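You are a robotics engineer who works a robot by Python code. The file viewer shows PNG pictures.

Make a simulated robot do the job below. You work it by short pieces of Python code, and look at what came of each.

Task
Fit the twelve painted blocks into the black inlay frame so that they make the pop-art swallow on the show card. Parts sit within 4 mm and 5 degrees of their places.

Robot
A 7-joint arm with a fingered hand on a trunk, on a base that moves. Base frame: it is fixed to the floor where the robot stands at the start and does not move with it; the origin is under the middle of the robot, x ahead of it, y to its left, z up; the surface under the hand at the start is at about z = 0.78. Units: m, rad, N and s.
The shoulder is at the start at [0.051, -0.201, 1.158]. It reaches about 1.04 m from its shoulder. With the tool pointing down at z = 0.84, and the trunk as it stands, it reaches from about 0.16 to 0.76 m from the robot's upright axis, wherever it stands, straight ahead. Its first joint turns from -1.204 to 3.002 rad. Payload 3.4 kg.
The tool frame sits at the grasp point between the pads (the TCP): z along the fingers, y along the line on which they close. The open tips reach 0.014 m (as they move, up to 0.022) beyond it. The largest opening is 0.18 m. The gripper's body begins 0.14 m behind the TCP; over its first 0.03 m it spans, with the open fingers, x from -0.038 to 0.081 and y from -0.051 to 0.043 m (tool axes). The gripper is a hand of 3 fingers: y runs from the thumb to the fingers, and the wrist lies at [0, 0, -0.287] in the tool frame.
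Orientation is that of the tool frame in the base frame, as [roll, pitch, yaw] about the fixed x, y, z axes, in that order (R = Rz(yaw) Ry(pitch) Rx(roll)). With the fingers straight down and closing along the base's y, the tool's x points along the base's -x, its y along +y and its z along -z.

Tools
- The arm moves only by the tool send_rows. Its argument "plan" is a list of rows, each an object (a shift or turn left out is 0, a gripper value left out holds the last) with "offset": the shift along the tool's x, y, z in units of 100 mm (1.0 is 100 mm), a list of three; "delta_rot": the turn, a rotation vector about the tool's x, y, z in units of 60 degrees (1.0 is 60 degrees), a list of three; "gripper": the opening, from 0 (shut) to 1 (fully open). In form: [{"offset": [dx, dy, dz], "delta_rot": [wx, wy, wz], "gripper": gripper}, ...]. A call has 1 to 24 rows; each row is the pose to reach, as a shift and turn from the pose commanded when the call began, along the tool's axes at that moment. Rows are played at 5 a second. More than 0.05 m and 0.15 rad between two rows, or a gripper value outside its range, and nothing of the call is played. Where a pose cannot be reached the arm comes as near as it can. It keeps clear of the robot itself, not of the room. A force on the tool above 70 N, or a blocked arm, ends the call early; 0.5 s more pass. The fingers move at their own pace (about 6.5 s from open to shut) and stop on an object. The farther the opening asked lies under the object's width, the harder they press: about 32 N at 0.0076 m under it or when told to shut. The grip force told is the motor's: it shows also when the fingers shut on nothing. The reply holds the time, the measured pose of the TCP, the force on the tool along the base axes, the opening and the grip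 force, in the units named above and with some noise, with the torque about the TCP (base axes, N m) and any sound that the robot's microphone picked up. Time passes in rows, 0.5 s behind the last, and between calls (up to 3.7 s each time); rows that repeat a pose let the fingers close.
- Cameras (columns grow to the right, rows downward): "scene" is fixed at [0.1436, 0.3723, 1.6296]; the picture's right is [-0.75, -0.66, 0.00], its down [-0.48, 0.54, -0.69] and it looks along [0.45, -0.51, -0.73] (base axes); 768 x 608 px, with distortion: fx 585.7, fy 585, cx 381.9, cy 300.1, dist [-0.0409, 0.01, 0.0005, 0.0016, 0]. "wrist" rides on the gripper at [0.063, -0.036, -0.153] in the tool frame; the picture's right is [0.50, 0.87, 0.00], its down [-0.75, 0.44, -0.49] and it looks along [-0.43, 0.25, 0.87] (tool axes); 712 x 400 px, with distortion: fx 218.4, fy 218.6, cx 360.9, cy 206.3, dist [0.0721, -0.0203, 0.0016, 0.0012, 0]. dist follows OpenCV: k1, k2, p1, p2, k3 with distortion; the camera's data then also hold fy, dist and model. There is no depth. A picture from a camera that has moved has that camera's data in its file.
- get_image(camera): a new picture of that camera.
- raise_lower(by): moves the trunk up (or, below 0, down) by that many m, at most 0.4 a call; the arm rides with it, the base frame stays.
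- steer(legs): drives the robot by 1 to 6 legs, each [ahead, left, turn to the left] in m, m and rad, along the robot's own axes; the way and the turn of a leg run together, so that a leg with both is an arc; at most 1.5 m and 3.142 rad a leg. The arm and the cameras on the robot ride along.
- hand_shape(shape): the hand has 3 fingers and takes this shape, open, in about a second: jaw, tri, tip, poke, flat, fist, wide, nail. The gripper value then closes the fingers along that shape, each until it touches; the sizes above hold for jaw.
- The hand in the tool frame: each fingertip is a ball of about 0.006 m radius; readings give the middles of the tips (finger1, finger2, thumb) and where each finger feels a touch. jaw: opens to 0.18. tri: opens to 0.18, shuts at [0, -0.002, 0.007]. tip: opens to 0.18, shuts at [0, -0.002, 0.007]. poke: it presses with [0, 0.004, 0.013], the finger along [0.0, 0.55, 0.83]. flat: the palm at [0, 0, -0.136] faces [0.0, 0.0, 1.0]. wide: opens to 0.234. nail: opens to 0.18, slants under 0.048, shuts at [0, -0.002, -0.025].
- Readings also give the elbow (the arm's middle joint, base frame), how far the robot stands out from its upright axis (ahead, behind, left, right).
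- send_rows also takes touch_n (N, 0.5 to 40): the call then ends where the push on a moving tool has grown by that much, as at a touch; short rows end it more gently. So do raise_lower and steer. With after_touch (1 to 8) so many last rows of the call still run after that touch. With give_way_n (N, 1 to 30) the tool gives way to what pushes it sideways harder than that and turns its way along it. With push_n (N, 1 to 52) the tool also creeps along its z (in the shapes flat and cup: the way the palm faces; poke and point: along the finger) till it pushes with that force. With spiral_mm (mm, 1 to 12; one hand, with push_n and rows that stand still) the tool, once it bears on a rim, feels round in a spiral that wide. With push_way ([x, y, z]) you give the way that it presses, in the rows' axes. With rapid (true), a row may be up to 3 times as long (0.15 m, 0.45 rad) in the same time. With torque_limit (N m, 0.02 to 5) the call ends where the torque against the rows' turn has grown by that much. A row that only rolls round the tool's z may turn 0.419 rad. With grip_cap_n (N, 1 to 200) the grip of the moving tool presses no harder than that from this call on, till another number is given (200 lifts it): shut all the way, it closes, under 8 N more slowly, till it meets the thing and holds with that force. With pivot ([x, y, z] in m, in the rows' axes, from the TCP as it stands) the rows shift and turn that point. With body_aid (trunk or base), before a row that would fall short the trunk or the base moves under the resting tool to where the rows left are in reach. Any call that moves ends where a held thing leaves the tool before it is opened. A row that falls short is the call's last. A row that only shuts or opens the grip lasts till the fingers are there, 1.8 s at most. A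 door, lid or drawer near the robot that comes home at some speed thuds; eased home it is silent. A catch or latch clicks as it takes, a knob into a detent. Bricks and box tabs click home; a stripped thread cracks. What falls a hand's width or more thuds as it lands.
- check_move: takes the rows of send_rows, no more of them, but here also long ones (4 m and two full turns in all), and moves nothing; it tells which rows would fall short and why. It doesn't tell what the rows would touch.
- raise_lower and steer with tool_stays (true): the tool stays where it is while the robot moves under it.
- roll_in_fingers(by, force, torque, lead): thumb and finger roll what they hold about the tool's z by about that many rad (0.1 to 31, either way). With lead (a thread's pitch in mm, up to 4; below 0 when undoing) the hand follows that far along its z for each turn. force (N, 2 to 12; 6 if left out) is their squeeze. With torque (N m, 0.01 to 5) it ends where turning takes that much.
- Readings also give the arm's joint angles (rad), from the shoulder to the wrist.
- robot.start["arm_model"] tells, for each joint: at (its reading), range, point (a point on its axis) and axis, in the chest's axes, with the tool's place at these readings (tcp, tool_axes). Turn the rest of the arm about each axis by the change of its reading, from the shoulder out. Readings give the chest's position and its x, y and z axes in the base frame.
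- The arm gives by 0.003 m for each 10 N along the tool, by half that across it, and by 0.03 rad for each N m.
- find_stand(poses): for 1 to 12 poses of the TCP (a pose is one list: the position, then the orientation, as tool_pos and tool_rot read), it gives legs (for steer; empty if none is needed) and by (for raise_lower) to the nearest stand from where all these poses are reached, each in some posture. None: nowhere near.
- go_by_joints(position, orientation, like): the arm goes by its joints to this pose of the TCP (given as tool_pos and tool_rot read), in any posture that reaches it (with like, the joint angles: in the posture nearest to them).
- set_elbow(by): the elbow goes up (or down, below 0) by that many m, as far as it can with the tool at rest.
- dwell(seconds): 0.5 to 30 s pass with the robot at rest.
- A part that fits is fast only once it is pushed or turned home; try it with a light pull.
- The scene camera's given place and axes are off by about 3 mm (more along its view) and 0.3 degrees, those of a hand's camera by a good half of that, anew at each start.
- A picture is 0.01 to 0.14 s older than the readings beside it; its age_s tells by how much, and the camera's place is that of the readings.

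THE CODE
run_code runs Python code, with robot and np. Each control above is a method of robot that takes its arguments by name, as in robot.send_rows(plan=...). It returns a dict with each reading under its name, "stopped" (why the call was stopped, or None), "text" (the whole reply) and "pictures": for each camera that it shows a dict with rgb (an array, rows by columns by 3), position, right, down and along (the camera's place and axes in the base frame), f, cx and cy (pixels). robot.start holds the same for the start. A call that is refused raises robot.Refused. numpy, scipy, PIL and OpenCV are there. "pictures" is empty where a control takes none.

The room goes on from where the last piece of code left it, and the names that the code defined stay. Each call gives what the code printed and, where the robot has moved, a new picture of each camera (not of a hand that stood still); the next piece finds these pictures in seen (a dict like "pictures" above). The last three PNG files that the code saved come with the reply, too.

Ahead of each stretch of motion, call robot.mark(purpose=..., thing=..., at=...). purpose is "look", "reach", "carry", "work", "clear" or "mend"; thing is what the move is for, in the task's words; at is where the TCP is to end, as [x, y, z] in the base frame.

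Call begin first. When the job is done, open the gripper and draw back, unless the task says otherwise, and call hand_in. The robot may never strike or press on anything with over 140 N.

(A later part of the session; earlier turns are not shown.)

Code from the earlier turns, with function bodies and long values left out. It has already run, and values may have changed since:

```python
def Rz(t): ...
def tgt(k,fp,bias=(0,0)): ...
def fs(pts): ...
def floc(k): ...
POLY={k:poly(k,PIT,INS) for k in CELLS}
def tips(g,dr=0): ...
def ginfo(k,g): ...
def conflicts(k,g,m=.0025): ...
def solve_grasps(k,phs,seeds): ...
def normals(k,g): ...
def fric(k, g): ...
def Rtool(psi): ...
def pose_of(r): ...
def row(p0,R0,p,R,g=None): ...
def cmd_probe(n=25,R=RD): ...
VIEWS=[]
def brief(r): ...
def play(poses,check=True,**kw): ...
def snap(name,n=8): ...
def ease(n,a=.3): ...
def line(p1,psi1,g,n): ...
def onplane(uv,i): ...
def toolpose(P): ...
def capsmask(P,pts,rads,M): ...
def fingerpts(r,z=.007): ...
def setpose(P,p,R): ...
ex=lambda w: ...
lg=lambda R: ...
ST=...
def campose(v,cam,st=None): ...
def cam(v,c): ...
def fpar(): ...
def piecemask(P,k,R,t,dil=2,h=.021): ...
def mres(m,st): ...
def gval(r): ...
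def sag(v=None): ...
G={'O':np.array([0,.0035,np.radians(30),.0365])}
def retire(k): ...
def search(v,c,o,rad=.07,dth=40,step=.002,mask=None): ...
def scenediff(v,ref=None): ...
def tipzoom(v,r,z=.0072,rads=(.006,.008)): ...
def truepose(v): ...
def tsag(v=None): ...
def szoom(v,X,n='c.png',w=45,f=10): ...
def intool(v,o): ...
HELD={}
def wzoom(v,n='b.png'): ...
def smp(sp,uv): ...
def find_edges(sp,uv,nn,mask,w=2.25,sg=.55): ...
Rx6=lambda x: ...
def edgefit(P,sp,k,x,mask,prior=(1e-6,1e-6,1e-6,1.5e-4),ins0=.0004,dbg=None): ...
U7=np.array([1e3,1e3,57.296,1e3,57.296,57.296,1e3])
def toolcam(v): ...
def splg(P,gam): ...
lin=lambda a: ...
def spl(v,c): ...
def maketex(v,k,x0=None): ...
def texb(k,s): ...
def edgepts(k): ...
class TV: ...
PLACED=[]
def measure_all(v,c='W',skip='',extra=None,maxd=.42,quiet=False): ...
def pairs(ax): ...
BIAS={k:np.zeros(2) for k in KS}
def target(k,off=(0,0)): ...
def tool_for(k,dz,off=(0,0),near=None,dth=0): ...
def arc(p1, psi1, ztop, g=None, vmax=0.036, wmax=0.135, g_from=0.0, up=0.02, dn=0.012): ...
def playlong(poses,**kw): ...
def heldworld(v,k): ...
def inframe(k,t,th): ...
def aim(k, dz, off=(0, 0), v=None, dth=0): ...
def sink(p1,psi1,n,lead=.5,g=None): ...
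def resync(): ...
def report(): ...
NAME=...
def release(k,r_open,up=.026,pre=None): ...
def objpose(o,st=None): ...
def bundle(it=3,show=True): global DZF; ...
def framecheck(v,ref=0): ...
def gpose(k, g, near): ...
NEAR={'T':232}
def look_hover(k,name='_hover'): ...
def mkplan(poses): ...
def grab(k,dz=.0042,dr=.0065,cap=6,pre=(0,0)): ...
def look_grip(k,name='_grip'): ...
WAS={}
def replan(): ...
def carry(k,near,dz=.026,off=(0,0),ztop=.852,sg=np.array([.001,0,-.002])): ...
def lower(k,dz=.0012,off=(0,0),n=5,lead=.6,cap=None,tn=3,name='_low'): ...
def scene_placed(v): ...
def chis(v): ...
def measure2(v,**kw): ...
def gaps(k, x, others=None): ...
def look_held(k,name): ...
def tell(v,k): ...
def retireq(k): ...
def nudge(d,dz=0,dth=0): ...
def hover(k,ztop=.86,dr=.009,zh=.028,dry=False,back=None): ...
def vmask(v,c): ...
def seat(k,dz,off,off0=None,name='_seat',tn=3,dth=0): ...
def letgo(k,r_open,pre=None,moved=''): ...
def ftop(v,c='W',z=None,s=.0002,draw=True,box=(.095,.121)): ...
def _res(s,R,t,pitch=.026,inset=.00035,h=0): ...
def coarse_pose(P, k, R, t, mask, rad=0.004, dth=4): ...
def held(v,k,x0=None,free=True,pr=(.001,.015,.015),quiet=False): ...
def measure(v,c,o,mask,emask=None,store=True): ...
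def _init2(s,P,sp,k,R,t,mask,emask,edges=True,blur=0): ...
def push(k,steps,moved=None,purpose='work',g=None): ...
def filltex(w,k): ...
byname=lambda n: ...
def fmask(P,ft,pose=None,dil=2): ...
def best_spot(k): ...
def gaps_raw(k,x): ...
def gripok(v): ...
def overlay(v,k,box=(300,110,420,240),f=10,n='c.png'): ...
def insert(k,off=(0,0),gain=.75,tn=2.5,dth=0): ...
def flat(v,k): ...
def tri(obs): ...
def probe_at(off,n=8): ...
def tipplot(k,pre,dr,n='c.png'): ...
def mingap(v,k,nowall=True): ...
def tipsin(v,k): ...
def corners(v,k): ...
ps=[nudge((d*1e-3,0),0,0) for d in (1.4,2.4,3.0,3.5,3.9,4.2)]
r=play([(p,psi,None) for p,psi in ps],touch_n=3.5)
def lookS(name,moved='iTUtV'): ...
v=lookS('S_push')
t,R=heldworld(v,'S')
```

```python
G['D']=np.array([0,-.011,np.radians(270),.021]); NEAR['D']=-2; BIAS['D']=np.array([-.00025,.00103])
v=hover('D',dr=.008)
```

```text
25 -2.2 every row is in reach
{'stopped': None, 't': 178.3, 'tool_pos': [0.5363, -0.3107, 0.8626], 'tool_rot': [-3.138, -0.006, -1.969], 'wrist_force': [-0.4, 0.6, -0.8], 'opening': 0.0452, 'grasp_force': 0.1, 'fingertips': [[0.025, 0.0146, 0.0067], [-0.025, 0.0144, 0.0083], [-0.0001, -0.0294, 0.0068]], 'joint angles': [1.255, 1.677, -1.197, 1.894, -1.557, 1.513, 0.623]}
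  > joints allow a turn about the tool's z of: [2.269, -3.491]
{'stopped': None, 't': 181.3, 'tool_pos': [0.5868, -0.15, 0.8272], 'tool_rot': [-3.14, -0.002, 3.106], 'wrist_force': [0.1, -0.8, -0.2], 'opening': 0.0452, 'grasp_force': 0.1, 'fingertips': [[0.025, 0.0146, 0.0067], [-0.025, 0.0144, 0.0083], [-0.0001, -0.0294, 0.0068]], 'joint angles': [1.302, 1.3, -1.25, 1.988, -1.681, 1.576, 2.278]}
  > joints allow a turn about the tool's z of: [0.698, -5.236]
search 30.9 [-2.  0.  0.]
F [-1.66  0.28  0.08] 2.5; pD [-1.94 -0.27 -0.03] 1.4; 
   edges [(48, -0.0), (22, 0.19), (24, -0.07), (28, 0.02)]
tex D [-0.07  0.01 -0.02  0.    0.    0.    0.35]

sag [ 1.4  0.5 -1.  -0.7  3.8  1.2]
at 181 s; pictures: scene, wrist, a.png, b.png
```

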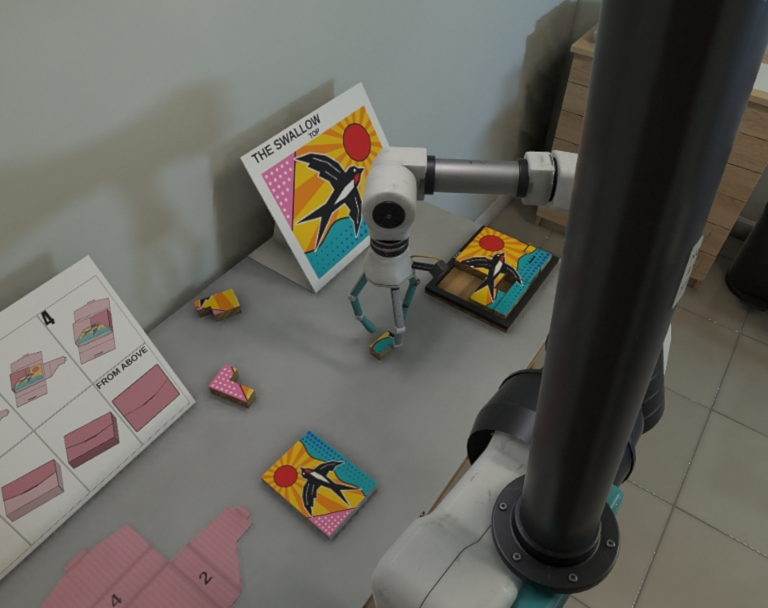

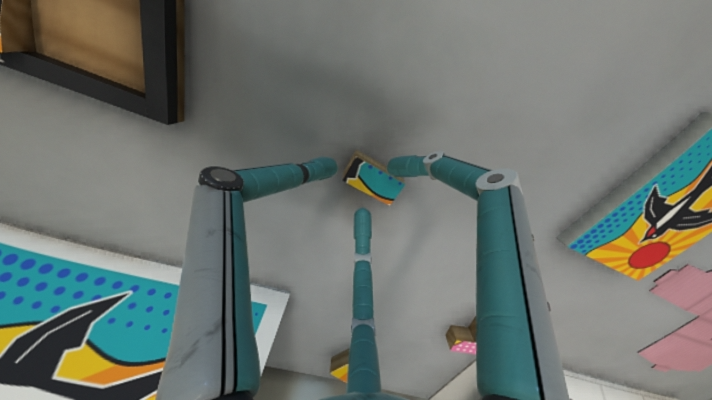

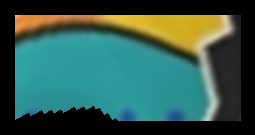

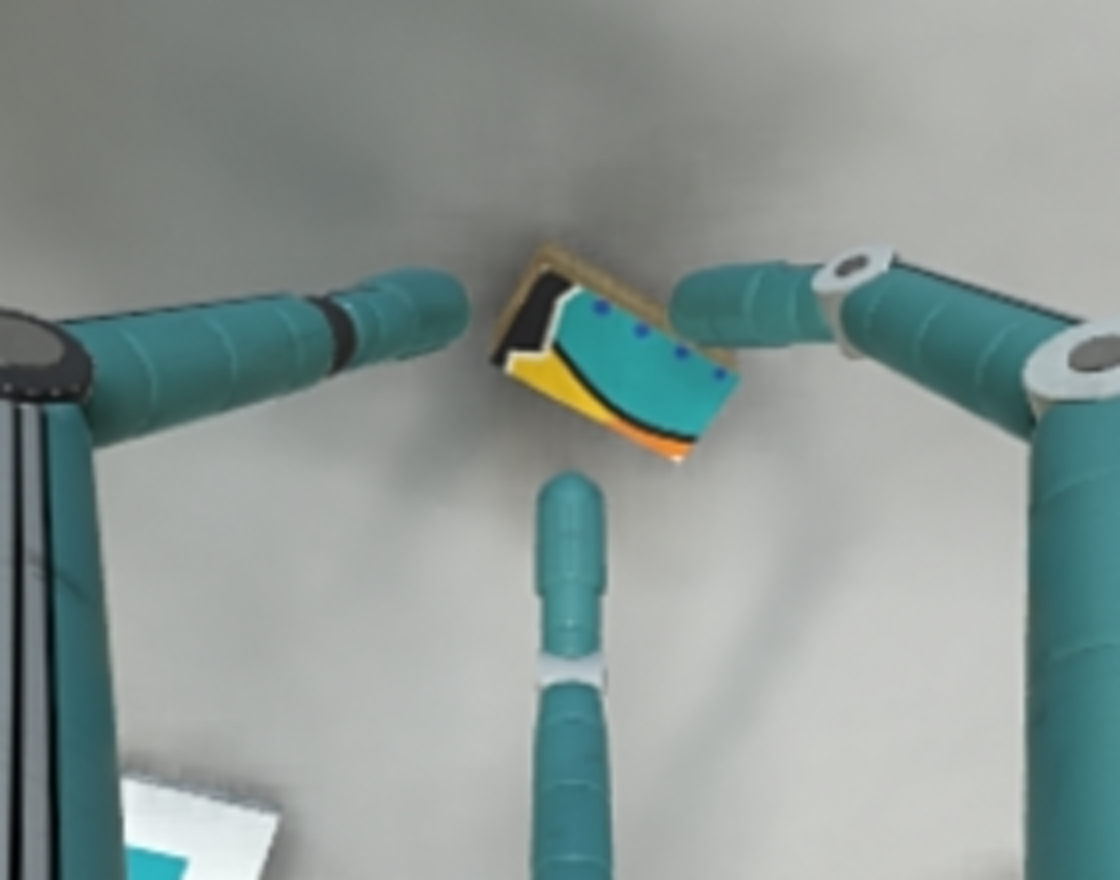

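```python
v=grab('D',dz=.005,dr=.008,cap=8); print(gripok(v))
```

```text
{'stopped': None, 't': 184.1, 'tool_pos': [0.5857, -0.1491, 0.8037], 'tool_rot': [-3.14, -0.001, 3.106], 'wrist_force': [0.4, -0.1, 0.1], 'opening': 0.0233, 'grasp_force': 8.4, 'fingertips': [[0.0165, 0.0064, 0.0066], [-0.0166, 0.0066, 0.0066], [-0.0003, -0.0133, 0.0049]], 'joint angles': [1.265, 1.299, -1.265, 1.983, -1.712, 1.532, 2.278]}
  > mean force: [0.18, -0.02, 0.31]
  > touch: [[0.0129, 0.008, 0.0066], [-0.0114, 0.0064, 0.0068], [-0.0001, -0.0076, 0.0059]]
  > joints allow a turn about the tool's z of: [0.698, -5.236]

sag [ 0.7  0.2  0.5 -0.6  2.3  3. ]
was  D [ 0.68 11.23 -0.11 -6.52  0.04 -0.13]
held D [-0.1  18.06  0.36 -6.18 -0.69 -0.14] 2.4 edge pts 59 / 178 outline only: [ 0.02  0.07 -0.45]
held D [ 0.05 18.19  0.63 -6.52  0.04 -0.13] 2.4 edge pts 57 / 178 outline only: [ 0.04 -0.01 -0.61]
True
at 184 s; pictures: scene, wrist, b.png
```

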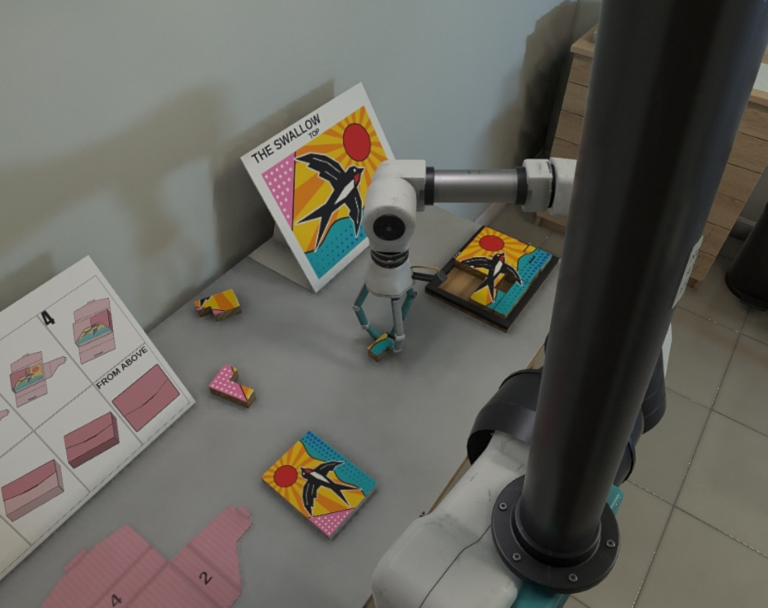

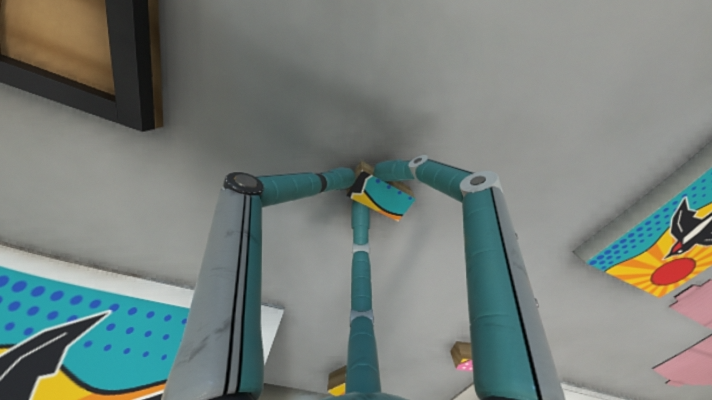

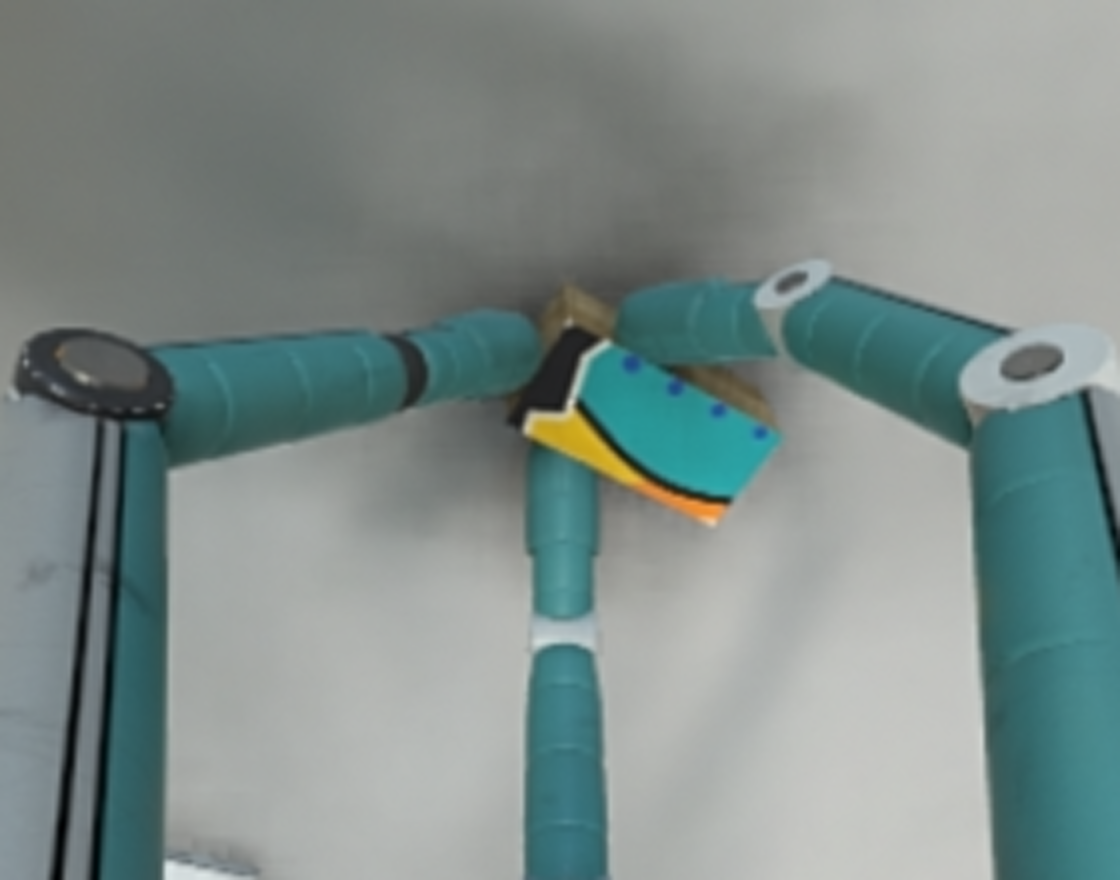

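```python
v=carry('D',6,dz=.0275,sg=np.array([.0005,0,-.0008]),ztop=.853)
```

```text
14 5.1 every row is in reach
{'stopped': None, 't': 187.5, 'tool_pos': [0.5012, -0.4237, 0.8421], 'tool_rot': [-3.14, 0.003, -3.054], 'wrist_force': [-0.9, 0.5, -0.6], 'opening': 0.0236, 'grasp_force': 7.9, 'fingertips': [[0.0178, 0.008, 0.0062], [-0.0166, 0.0066, 0.0066], [-0.0003, -0.0133, 0.0049]], 'joint angles': [1.262, 1.813, -1.33, 1.689, -1.499, 1.395, 1.368]}
  > touch: [[0.0129, 0.0075, 0.0072], [-0.0124, 0.0067, 0.0071], [0.0004, -0.0079, 0.0042]]
  > joints allow a turn about the tool's z of: [1.571, -4.363]
held D [ 0.59 18.67 -0.39 -7.07 -2.18  0.3 ] 2.7 edge pts 51 / 178 outline only: [-0.01  0.04 -0.41]

F [ 0.15  0.07 -0.01] 2.7; qO [-0.06 -0.    0.2 ] 2.7; qV [-0.   -0.08 -0.02] 3.0; qi [-0.02 -0.09 -0.05] 3.6; qt [-0.01 -0.06 -0.07] 4.1; ql [-0.02  0.05  0.07] 2.9; qS [-0.03  0.03 -0.07] 3.5; 
{'F': 6, 'qO': 3, 'qV': 1, 'qi': 23, 'qt': 5, 'ql': 3, 'qS': 3}
sag [ 0.5 -1.  -0.8 -2.9 -0.4 -3.8] | foot (up,left,deg) [ 0.09 -0.4  -1.24] top [0.22 0.5 ] want [-0.25  1.03] 
foot above floor 26.94 25.8 28.0 tilt [-2.37  0.09] gaps {'dnI': 1.21, 'lfO': 1.99, 'rtT': -0.96, 'upT': 0.59}
at 188 s; pictures: scene, wrist, b.png
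```

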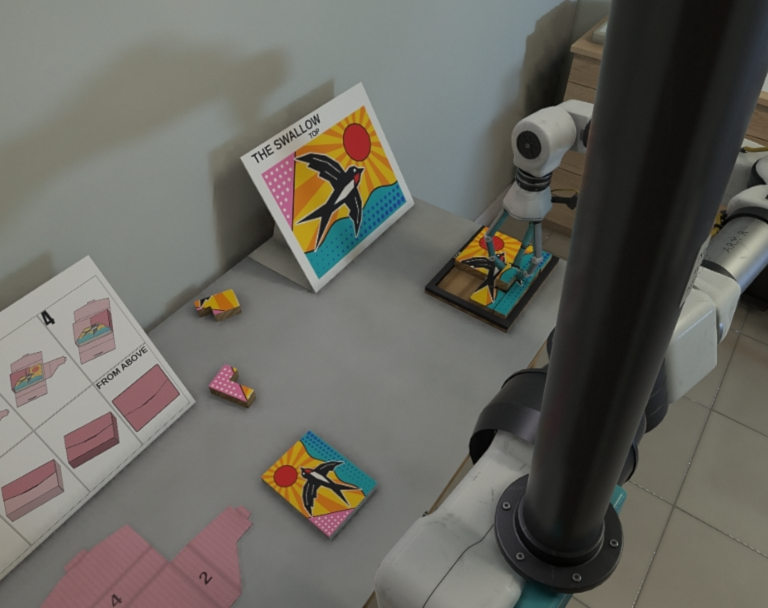

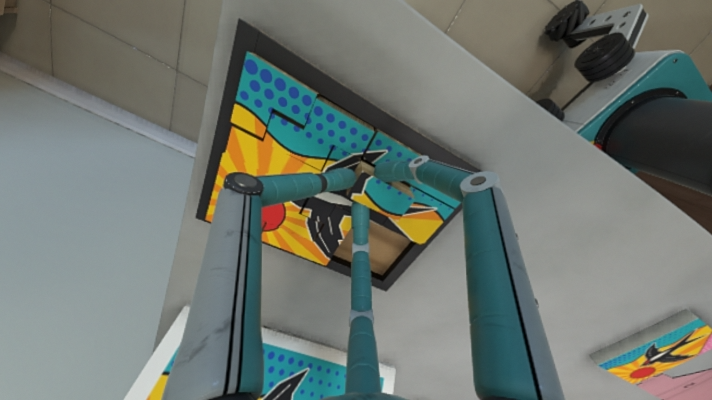

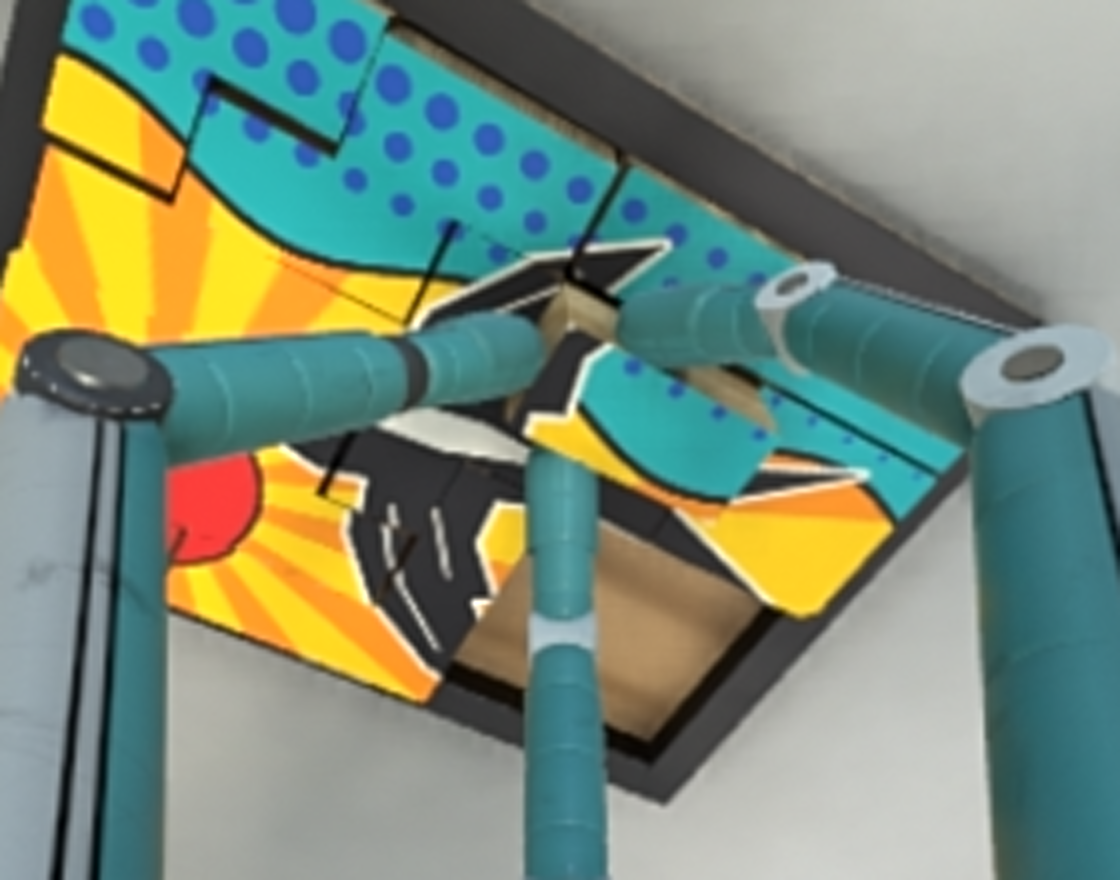

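```python
v=lower('D',dz=.0243,n=2,lead=.5); overlay(v,'D',box=(335,145,435,230),f=12)
```

```text
{'stopped': None, 't': 188.4, 'tool_pos': [0.5018, -0.4217, 0.8387], 'tool_rot': [3.141, 0.005, -3.03], 'wrist_force': [-0.2, 0.4, -0.2], 'opening': 0.0238, 'grasp_force': 7.9, 'fingertips': [[0.0178, 0.008, 0.0062], [-0.0166, 0.0066, 0.0066], [-0.0003, -0.0133, 0.0049]], 'joint angles': [1.258, 1.813, -1.333, 1.693, -1.499, 1.388, 1.347]}
  > touch: [[0.0128, 0.0084, 0.0071], [-0.0129, 0.0062, 0.007], [-0.0002, -0.0086, 0.005]]
  > joints allow a turn about the tool's z of: [1.571, -4.189]
held D [ 0.66 18.74 -0.62 -6.96 -1.82 -0.16] 2.5 edge pts 55 / 178 outline only: [ 0.05  0.03 -0.42]

F [0.09 0.07 0.02] 2.6; qO [-0.06  0.01  0.02] 2.6; qV [ 0.03 -0.06 -0.01] 3.0; qi [ 0.19 -0.03 -0.26] 3.6; qt [-0.06  0.02 -0.4 ] 4.1; ql [-0.01  0.04  0.12] 2.8; qS [-0.02  0.01 -0.05] 3.3; 
{'F': 4, 'qO': 1, 'qV': 1, 'qi': 23, 'qt': 10, 'ql': 2, 'qS': 2}
sag [ 0.3 -1.  -0.9 -1.2  1.6 -0.2] | foot (up,left,deg) [-0.3   1.27 -0.02] top [-0.34  1.99] want [-0.25  1.03] 
foot above floor 24.26 23.4 25.1 tilt [-1.85 -0.27] gaps {'dnI': 1.32, 'lfO': 0.46, 'rtT': 1.02, 'upT': 1.54}
at 188 s; pictures: scene, wrist, b.png, c.png
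```

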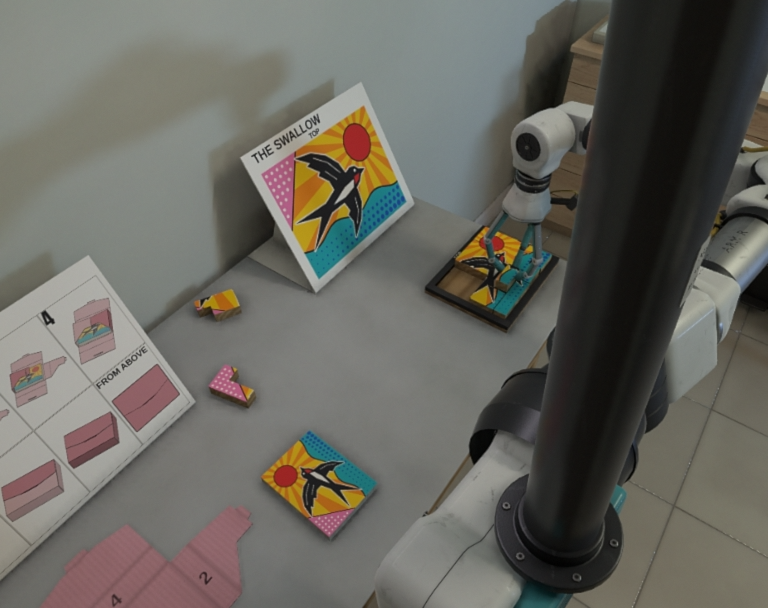

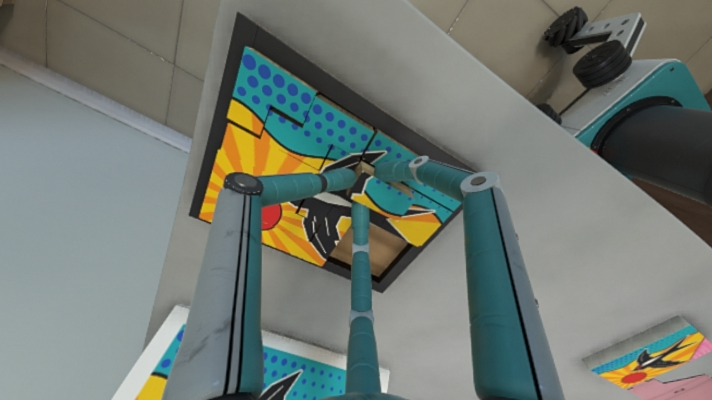

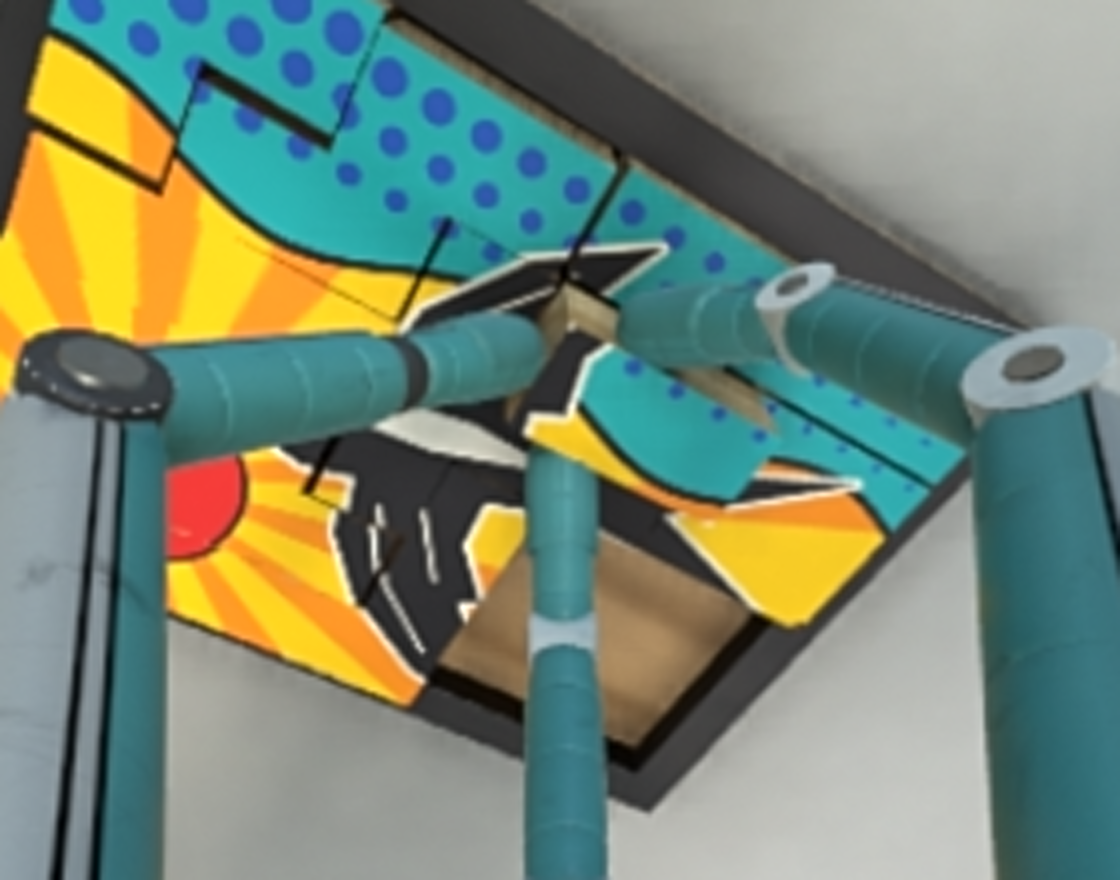

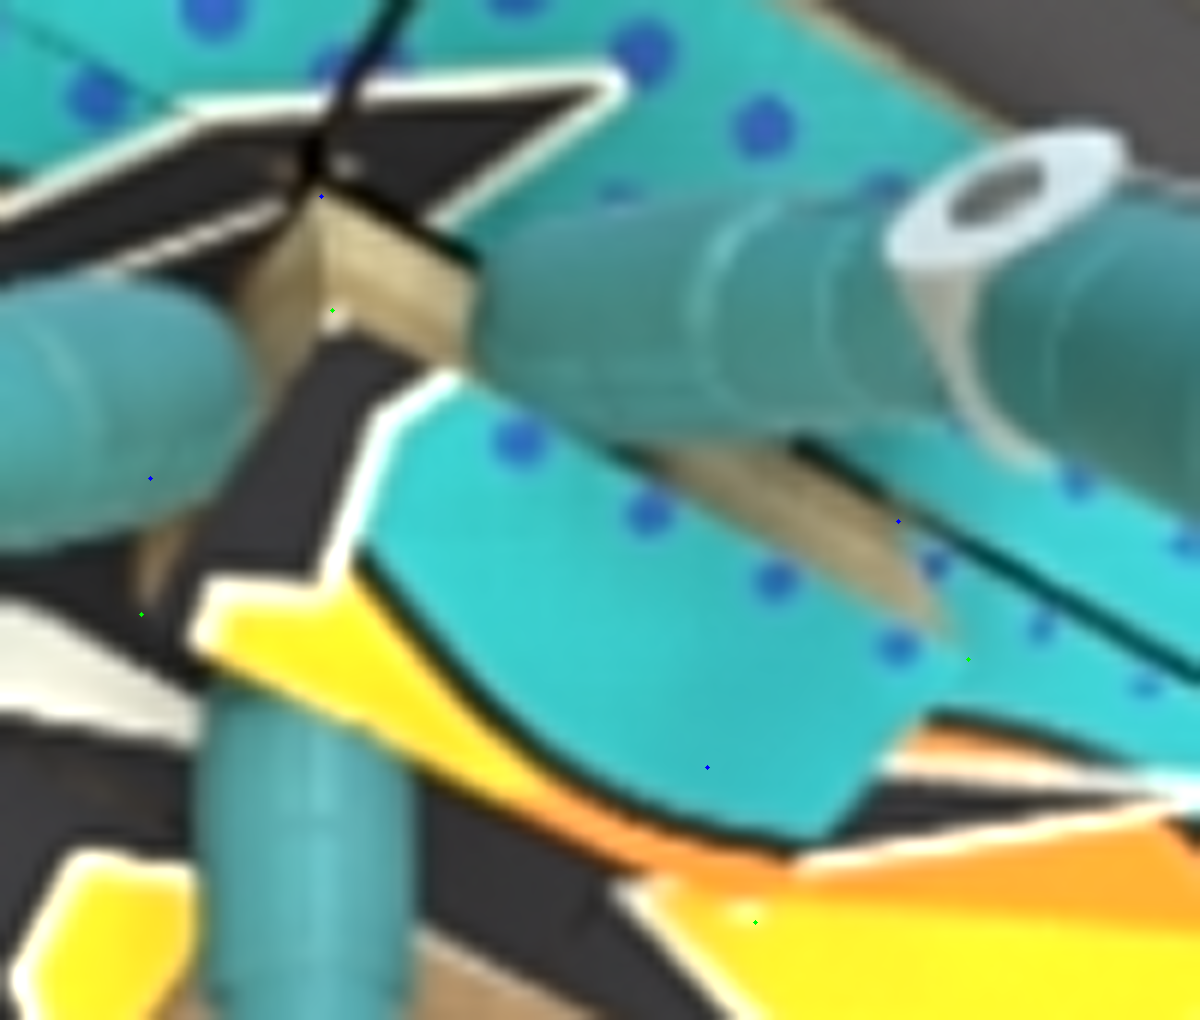

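```python
v=insert('D',gain=0.); tipsin(v,'D')
```

```text
{'stopped': None, 't': 189.8, 'tool_pos': [0.5017, -0.4229, 0.8272], 'tool_rot': [3.141, 0.005, -3.03], 'wrist_force': [-0.1, 0.3, 0.7], 'opening': 0.0245, 'grasp_force': 7.6, 'fingertips': [[0.0178, 0.008, 0.0062], [-0.0159, 0.0076, 0.0073], [-0.0003, -0.0133, 0.0049]], 'joint angles': [1.244, 1.808, -1.353, 1.689, -1.501, 1.356, 1.346]}
  > touch: [[0.0129, 0.0078, 0.0068], [-0.0118, 0.0079, 0.0074], [0.0002, -0.0082, 0.0045]]
  > joints allow a turn about the tool's z of: [1.571, -4.189]
held D [ 0.3  18.55  0.01 -6.32 -1.31 -0.24] 2.5 edge pts 49 / 178 outline only: [0.02 0.04 0.19]

F [0.16 0.09 0.  ] 2.5; qO [-0.08 -0.02  0.21] 3.1; qT [-0.05 -0.03 -0.06] 2.6; qV [-0.07 -0.11 -0.1 ] 2.9; qi [ 0.14 -0.03 -0.24] 3.3; qt [ 0.07 -0.01 -0.01] 4.0; ql [-0.01  0.08  0.08] 2.8; qS [-0.03  0.02 -0.05] 3.2; 
{'F': 5, 'qO': 6, 'qT': 2, 'qV': 3, 'qi': 21, 'qt': 3, 'ql': 3, 'qS': 2}
sag [ 0.1 -1.2  0.1 -1.2  0.8 -0. ] | foot (up,left,deg) [-0.8   1.1   0.63] top [-0.88  1.63] want [-0.25  1.03] 
foot above floor 12.92 12.3 13.6 tilt [-1.34 -0.33] gaps {'dnI': 0.53, 'lfO': 0.48, 'rtT': 0.86, 'upT': 1.96}
tips in block [[-18.1 -10.5  -0. ]
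 [ 15.6 -10.9  -1.3]
 [  0.  -31.9   0.7]] clear [5.45 2.95 6.23] z over floor [35.1 33.9 36.4]
at 190 s; pictures: scene, wrist, b.png
```

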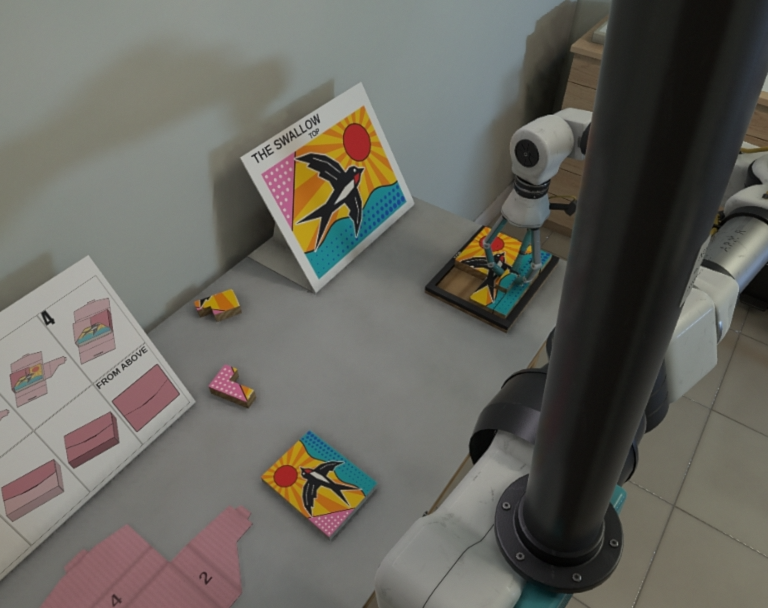

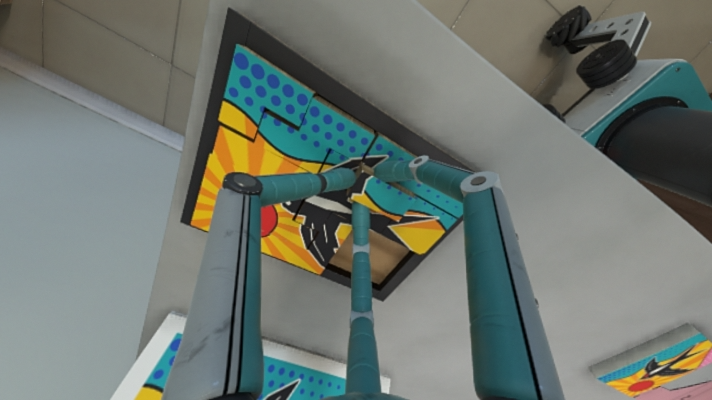

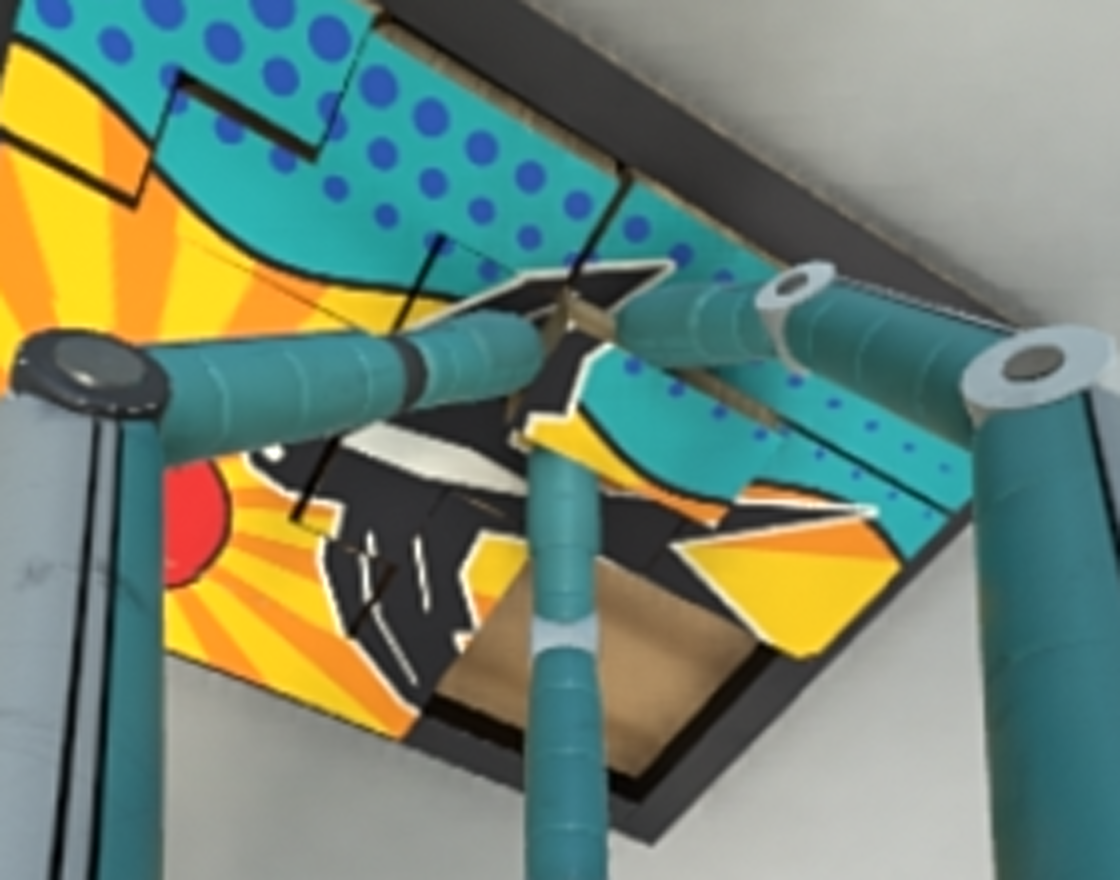

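```python
v=letgo('D',.0265,pre=nudge((.0003,0),-.0013,0)); flat(v,'D')
```

```text
{'stopped': None, 't': 191.6, 'tool_pos': [0.501, -0.4223, 0.8252], 'tool_rot': [3.141, 0.005, -3.03], 'wrist_force': [0.2, 0.1, 0.2], 'opening': 0.0413, 'grasp_force': 0.0, 'fingertips': [[0.0228, 0.0128, 0.0067], [-0.0235, 0.0137, 0.007], [0.0001, -0.0269, 0.007]], 'joint angles': [1.243, 1.808, -1.354, 1.688, -1.501, 1.353, 1.346]}
  > joints allow a turn about the tool's z of: [1.571, -4.189]

F [ 0.15  0.01 -0.02] 2.6; qO [-0.1   0.09  0.08] 3.4; qT [-0.03 -0.16  0.23] 2.9; qV [-0.08 -0.08 -0.14] 3.1; qt [0.01 0.01 0.04] 4.0; ql [-0.02  0.07 -0.01] 2.9; qS [-0.03  0.05 -0.07] 3.4; qD [-0.01  0.02  0.03] 2.6; 
{'F': 6, 'qO': 6, 'qT': 13, 'qV': 2, 'qt': 1, 'ql': 2, 'qS': 2, 'qD': 4}
   O [ 0.09  1.04 -0.34] want [-0.25  0.65]
   T [0.72 0.81 0.36] want [0.04 0.27]
   V [ 0.68  0.37 -0.15] want [0.6 0.2]
   i [ 1.62  0.73 -0.29] want [ 0.24 -0.34]
   U [ 0.76 -1.07  0.25] want [ 0.6 -0.6]
   t [ 1.32 -1.22 -0.18] want [ 0.63 -0.47]
   l [-0.83 -1.21  0.31] want [-0.8 -0.9]
   I [-0.92  0.73 -0.08] want [-0.8  0.7]
   S [ 1.45 -0.85  1.29] want [ 0.1  -0.24]
   D [-0.71 -0.09 -0.66] want [-0.25  1.03]
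  flat? D dz,tilt [-1.7   0.39 -0.19]
at 192 s; pictures: scene, wrist, b.png
```

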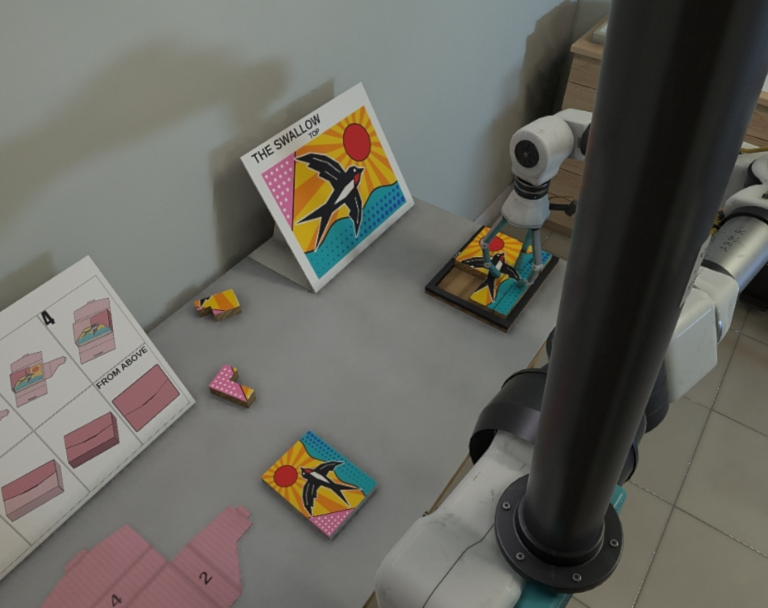

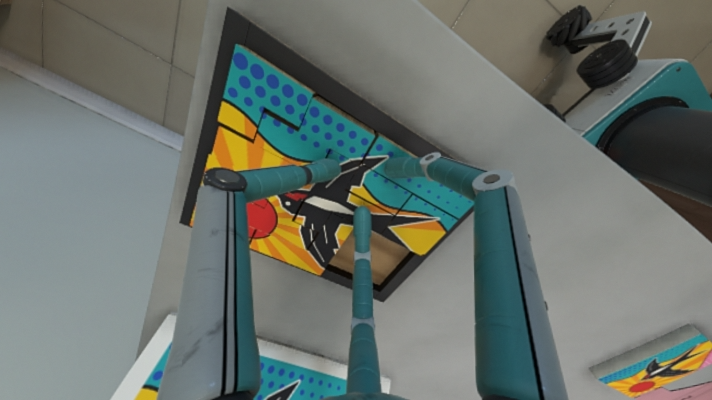

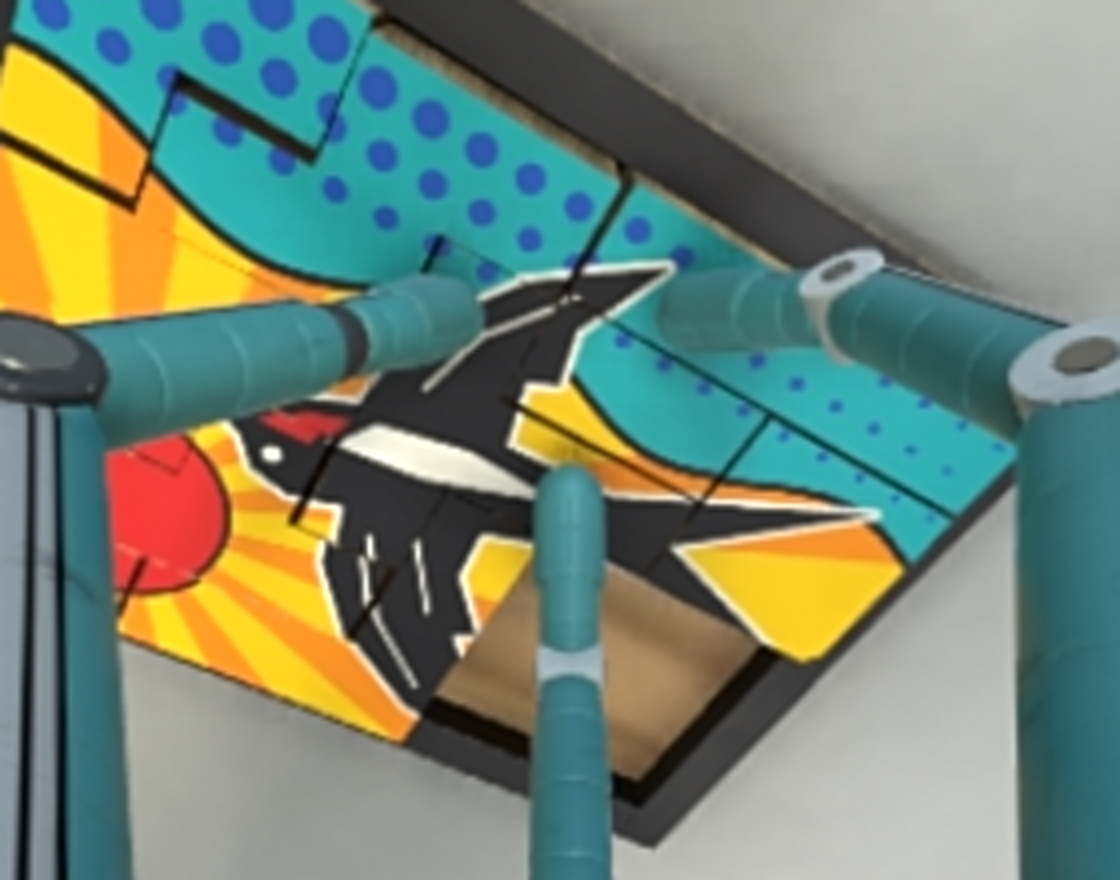

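```python
print(POLY['L']*1e3); print(POLY['P']*1e3)
G['L']=np.array([.0166,.0036,np.radians(225),.0205]); NEAR['L']=-27; tipplot('L',(0,0),.008); hover('L',dry=True)
print(robot.start['arm_model'] if 0 else [(j['at'],j['range']) for j in robot.start['arm_model']['joints']] if isinstance(robot.start['arm_model'],dict) and 'joints' in robot.start['arm_model'] else robot.start['arm_model'])
x=target('L'); c=x[:2]+Rz(x[2])[:2,:2]@G['L'][:2]
print(robot.check_move(plan=mkplan([(np.r_[c,.85],np.radians(-39.2),None),(np.r_[c,.81],np.radians(-39.2),None)]))['text'])
```

```text
[[ 32.  19.]
 [-45.  19.]
 [-45.  -6.]
 [  7.  -6.]
 [  7. -32.]
 [ 32. -32.]]
[[ 17.7  28.1]
 [-33.3  28.1]
 [-33.3 -22.9]
 [ 43.7 -22.9]
 [ 43.7   2.1]
 [ 17.7   2.1]]
clearance [4.8 6.9 6.9]
24 -27.2 every row is in reach
{'at': [1.03323, 1.45892, -0.44925, 2.05443, -1.4029, 2.02842, 2.16543], 'range': [[-1.15192, 2.96706], [-0.40143, 2.56563], [-2.56563, 2.56563], [0.03491, 2.51327], [-2.86234, 2.86234], [-2.00713, 2.00713], [-3.00197, 3.00197]], 'point': [[0.0173, -0.1193, 0.0011], [0.0173, -0.1942, 0.0015], [0.0283, -0.309, -0.0044], [0.0807, -0.5751, -0.0004], [0.1743, -0.5449, 0.0649], [0.3044, -0.3673, 0.1845], [0.3104, -0.3679, 0.1298]], 'axis': [[-0.0006, -1.0, 0.0058], [-0.5102, -0.0047, -0.8601], [0.0954, -0.9941, -0.0512], [-0.5483, -0.0954, 0.8308], [0.6911, 0.5076, 0.5144], [-0.5558, 0.8283, -0.0706], [0.1091, -0.0115, -0.994]], 'slides': [False, False, False, False, False, False, False], 'tcp': [0.3357, -0.3706, -0.101], 'tool_axes': [[-0.994, 0.0, -0.1091], [0.0012, 0.9999, -0.0114], [0.1091, -0.0115, -0.994]]}
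every row is in reach
fingertips at the last pose, as now bent (base frame): [[0.586, -0.31, 0.803], [0.622, -0.339, 0.803], [0.579, -0.355, 0.803]]
at 192 s; pictures: scene, wrist, c.png
```

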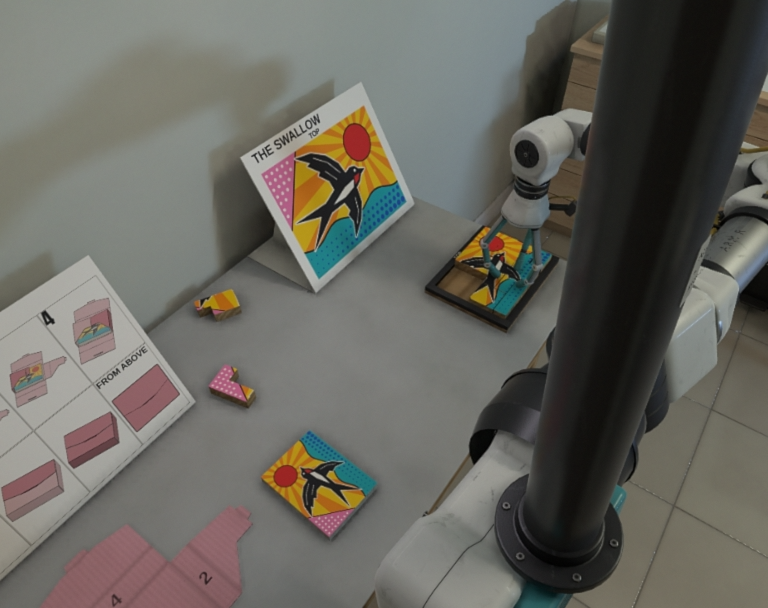

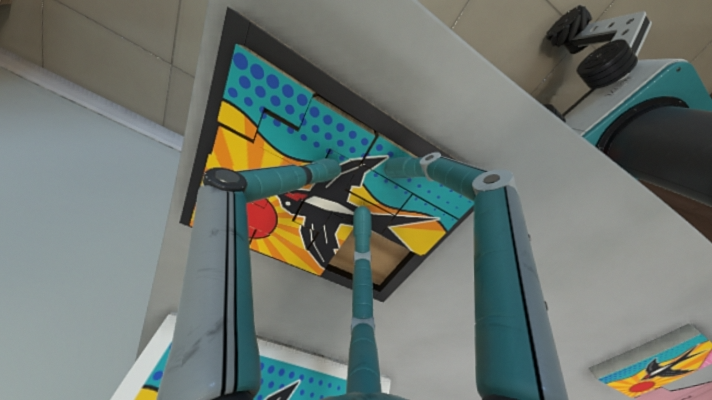

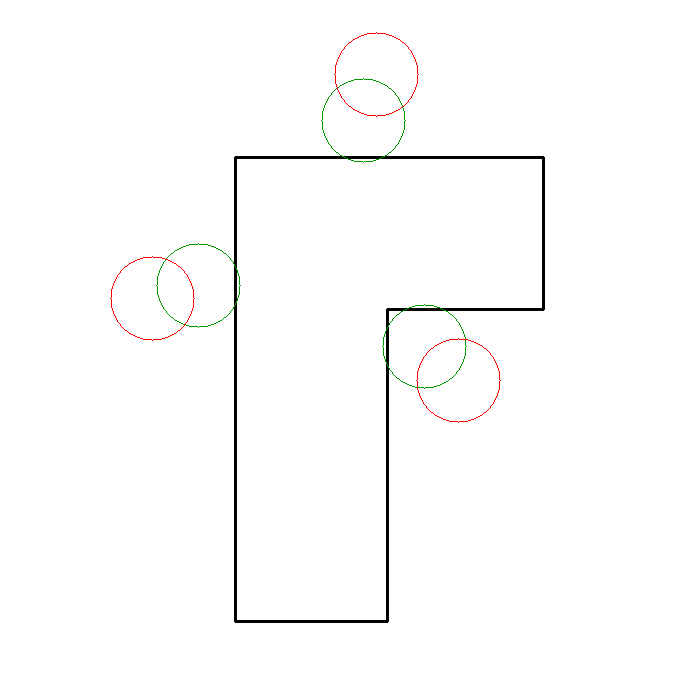

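```python
BIAS['L']=np.array([.0009,.00095])
v=hover('L',dr=.008)
```

```text
24 -27.2 every row is in reach
{'stopped': None, 't': 196.7, 'tool_pos': [0.7381, 0.1139, 0.8283], 'tool_rot': [-3.141, -0.001, 2.666], 'wrist_force': [-0.5, 1.0, 0.3], 'opening': 0.0454, 'grasp_force': 0.1, 'fingertips': [[0.0248, 0.0139, 0.0069], [-0.0246, 0.0135, 0.008], [0.0003, -0.0286, 0.007]], 'joint angles': [1.429, 0.49, -1.292, 1.452, -1.813, 1.703, 2.964]}
  > joints allow a turn about the tool's z of: [0.0, -5.934]
search 54.9 [0. 0. 0.]
pL [-1.29 -0.25  0.13] 1.8; pP [-1.75  0.54 -0.24] 1.4; 
   edges [(61, -0.02), (77, -0.02), (11, -0.16), (56, -0.0), (9, -0.04), (16, 0.03)]
tex L [ 0.    0.01  0.08 -0.    0.    0.    0.42]

sag [ 0.5 -0.6 -0.1 -1.3  2.4 -1.9]
at 197 s; pictures: scene, wrist, a.png, b.png
```

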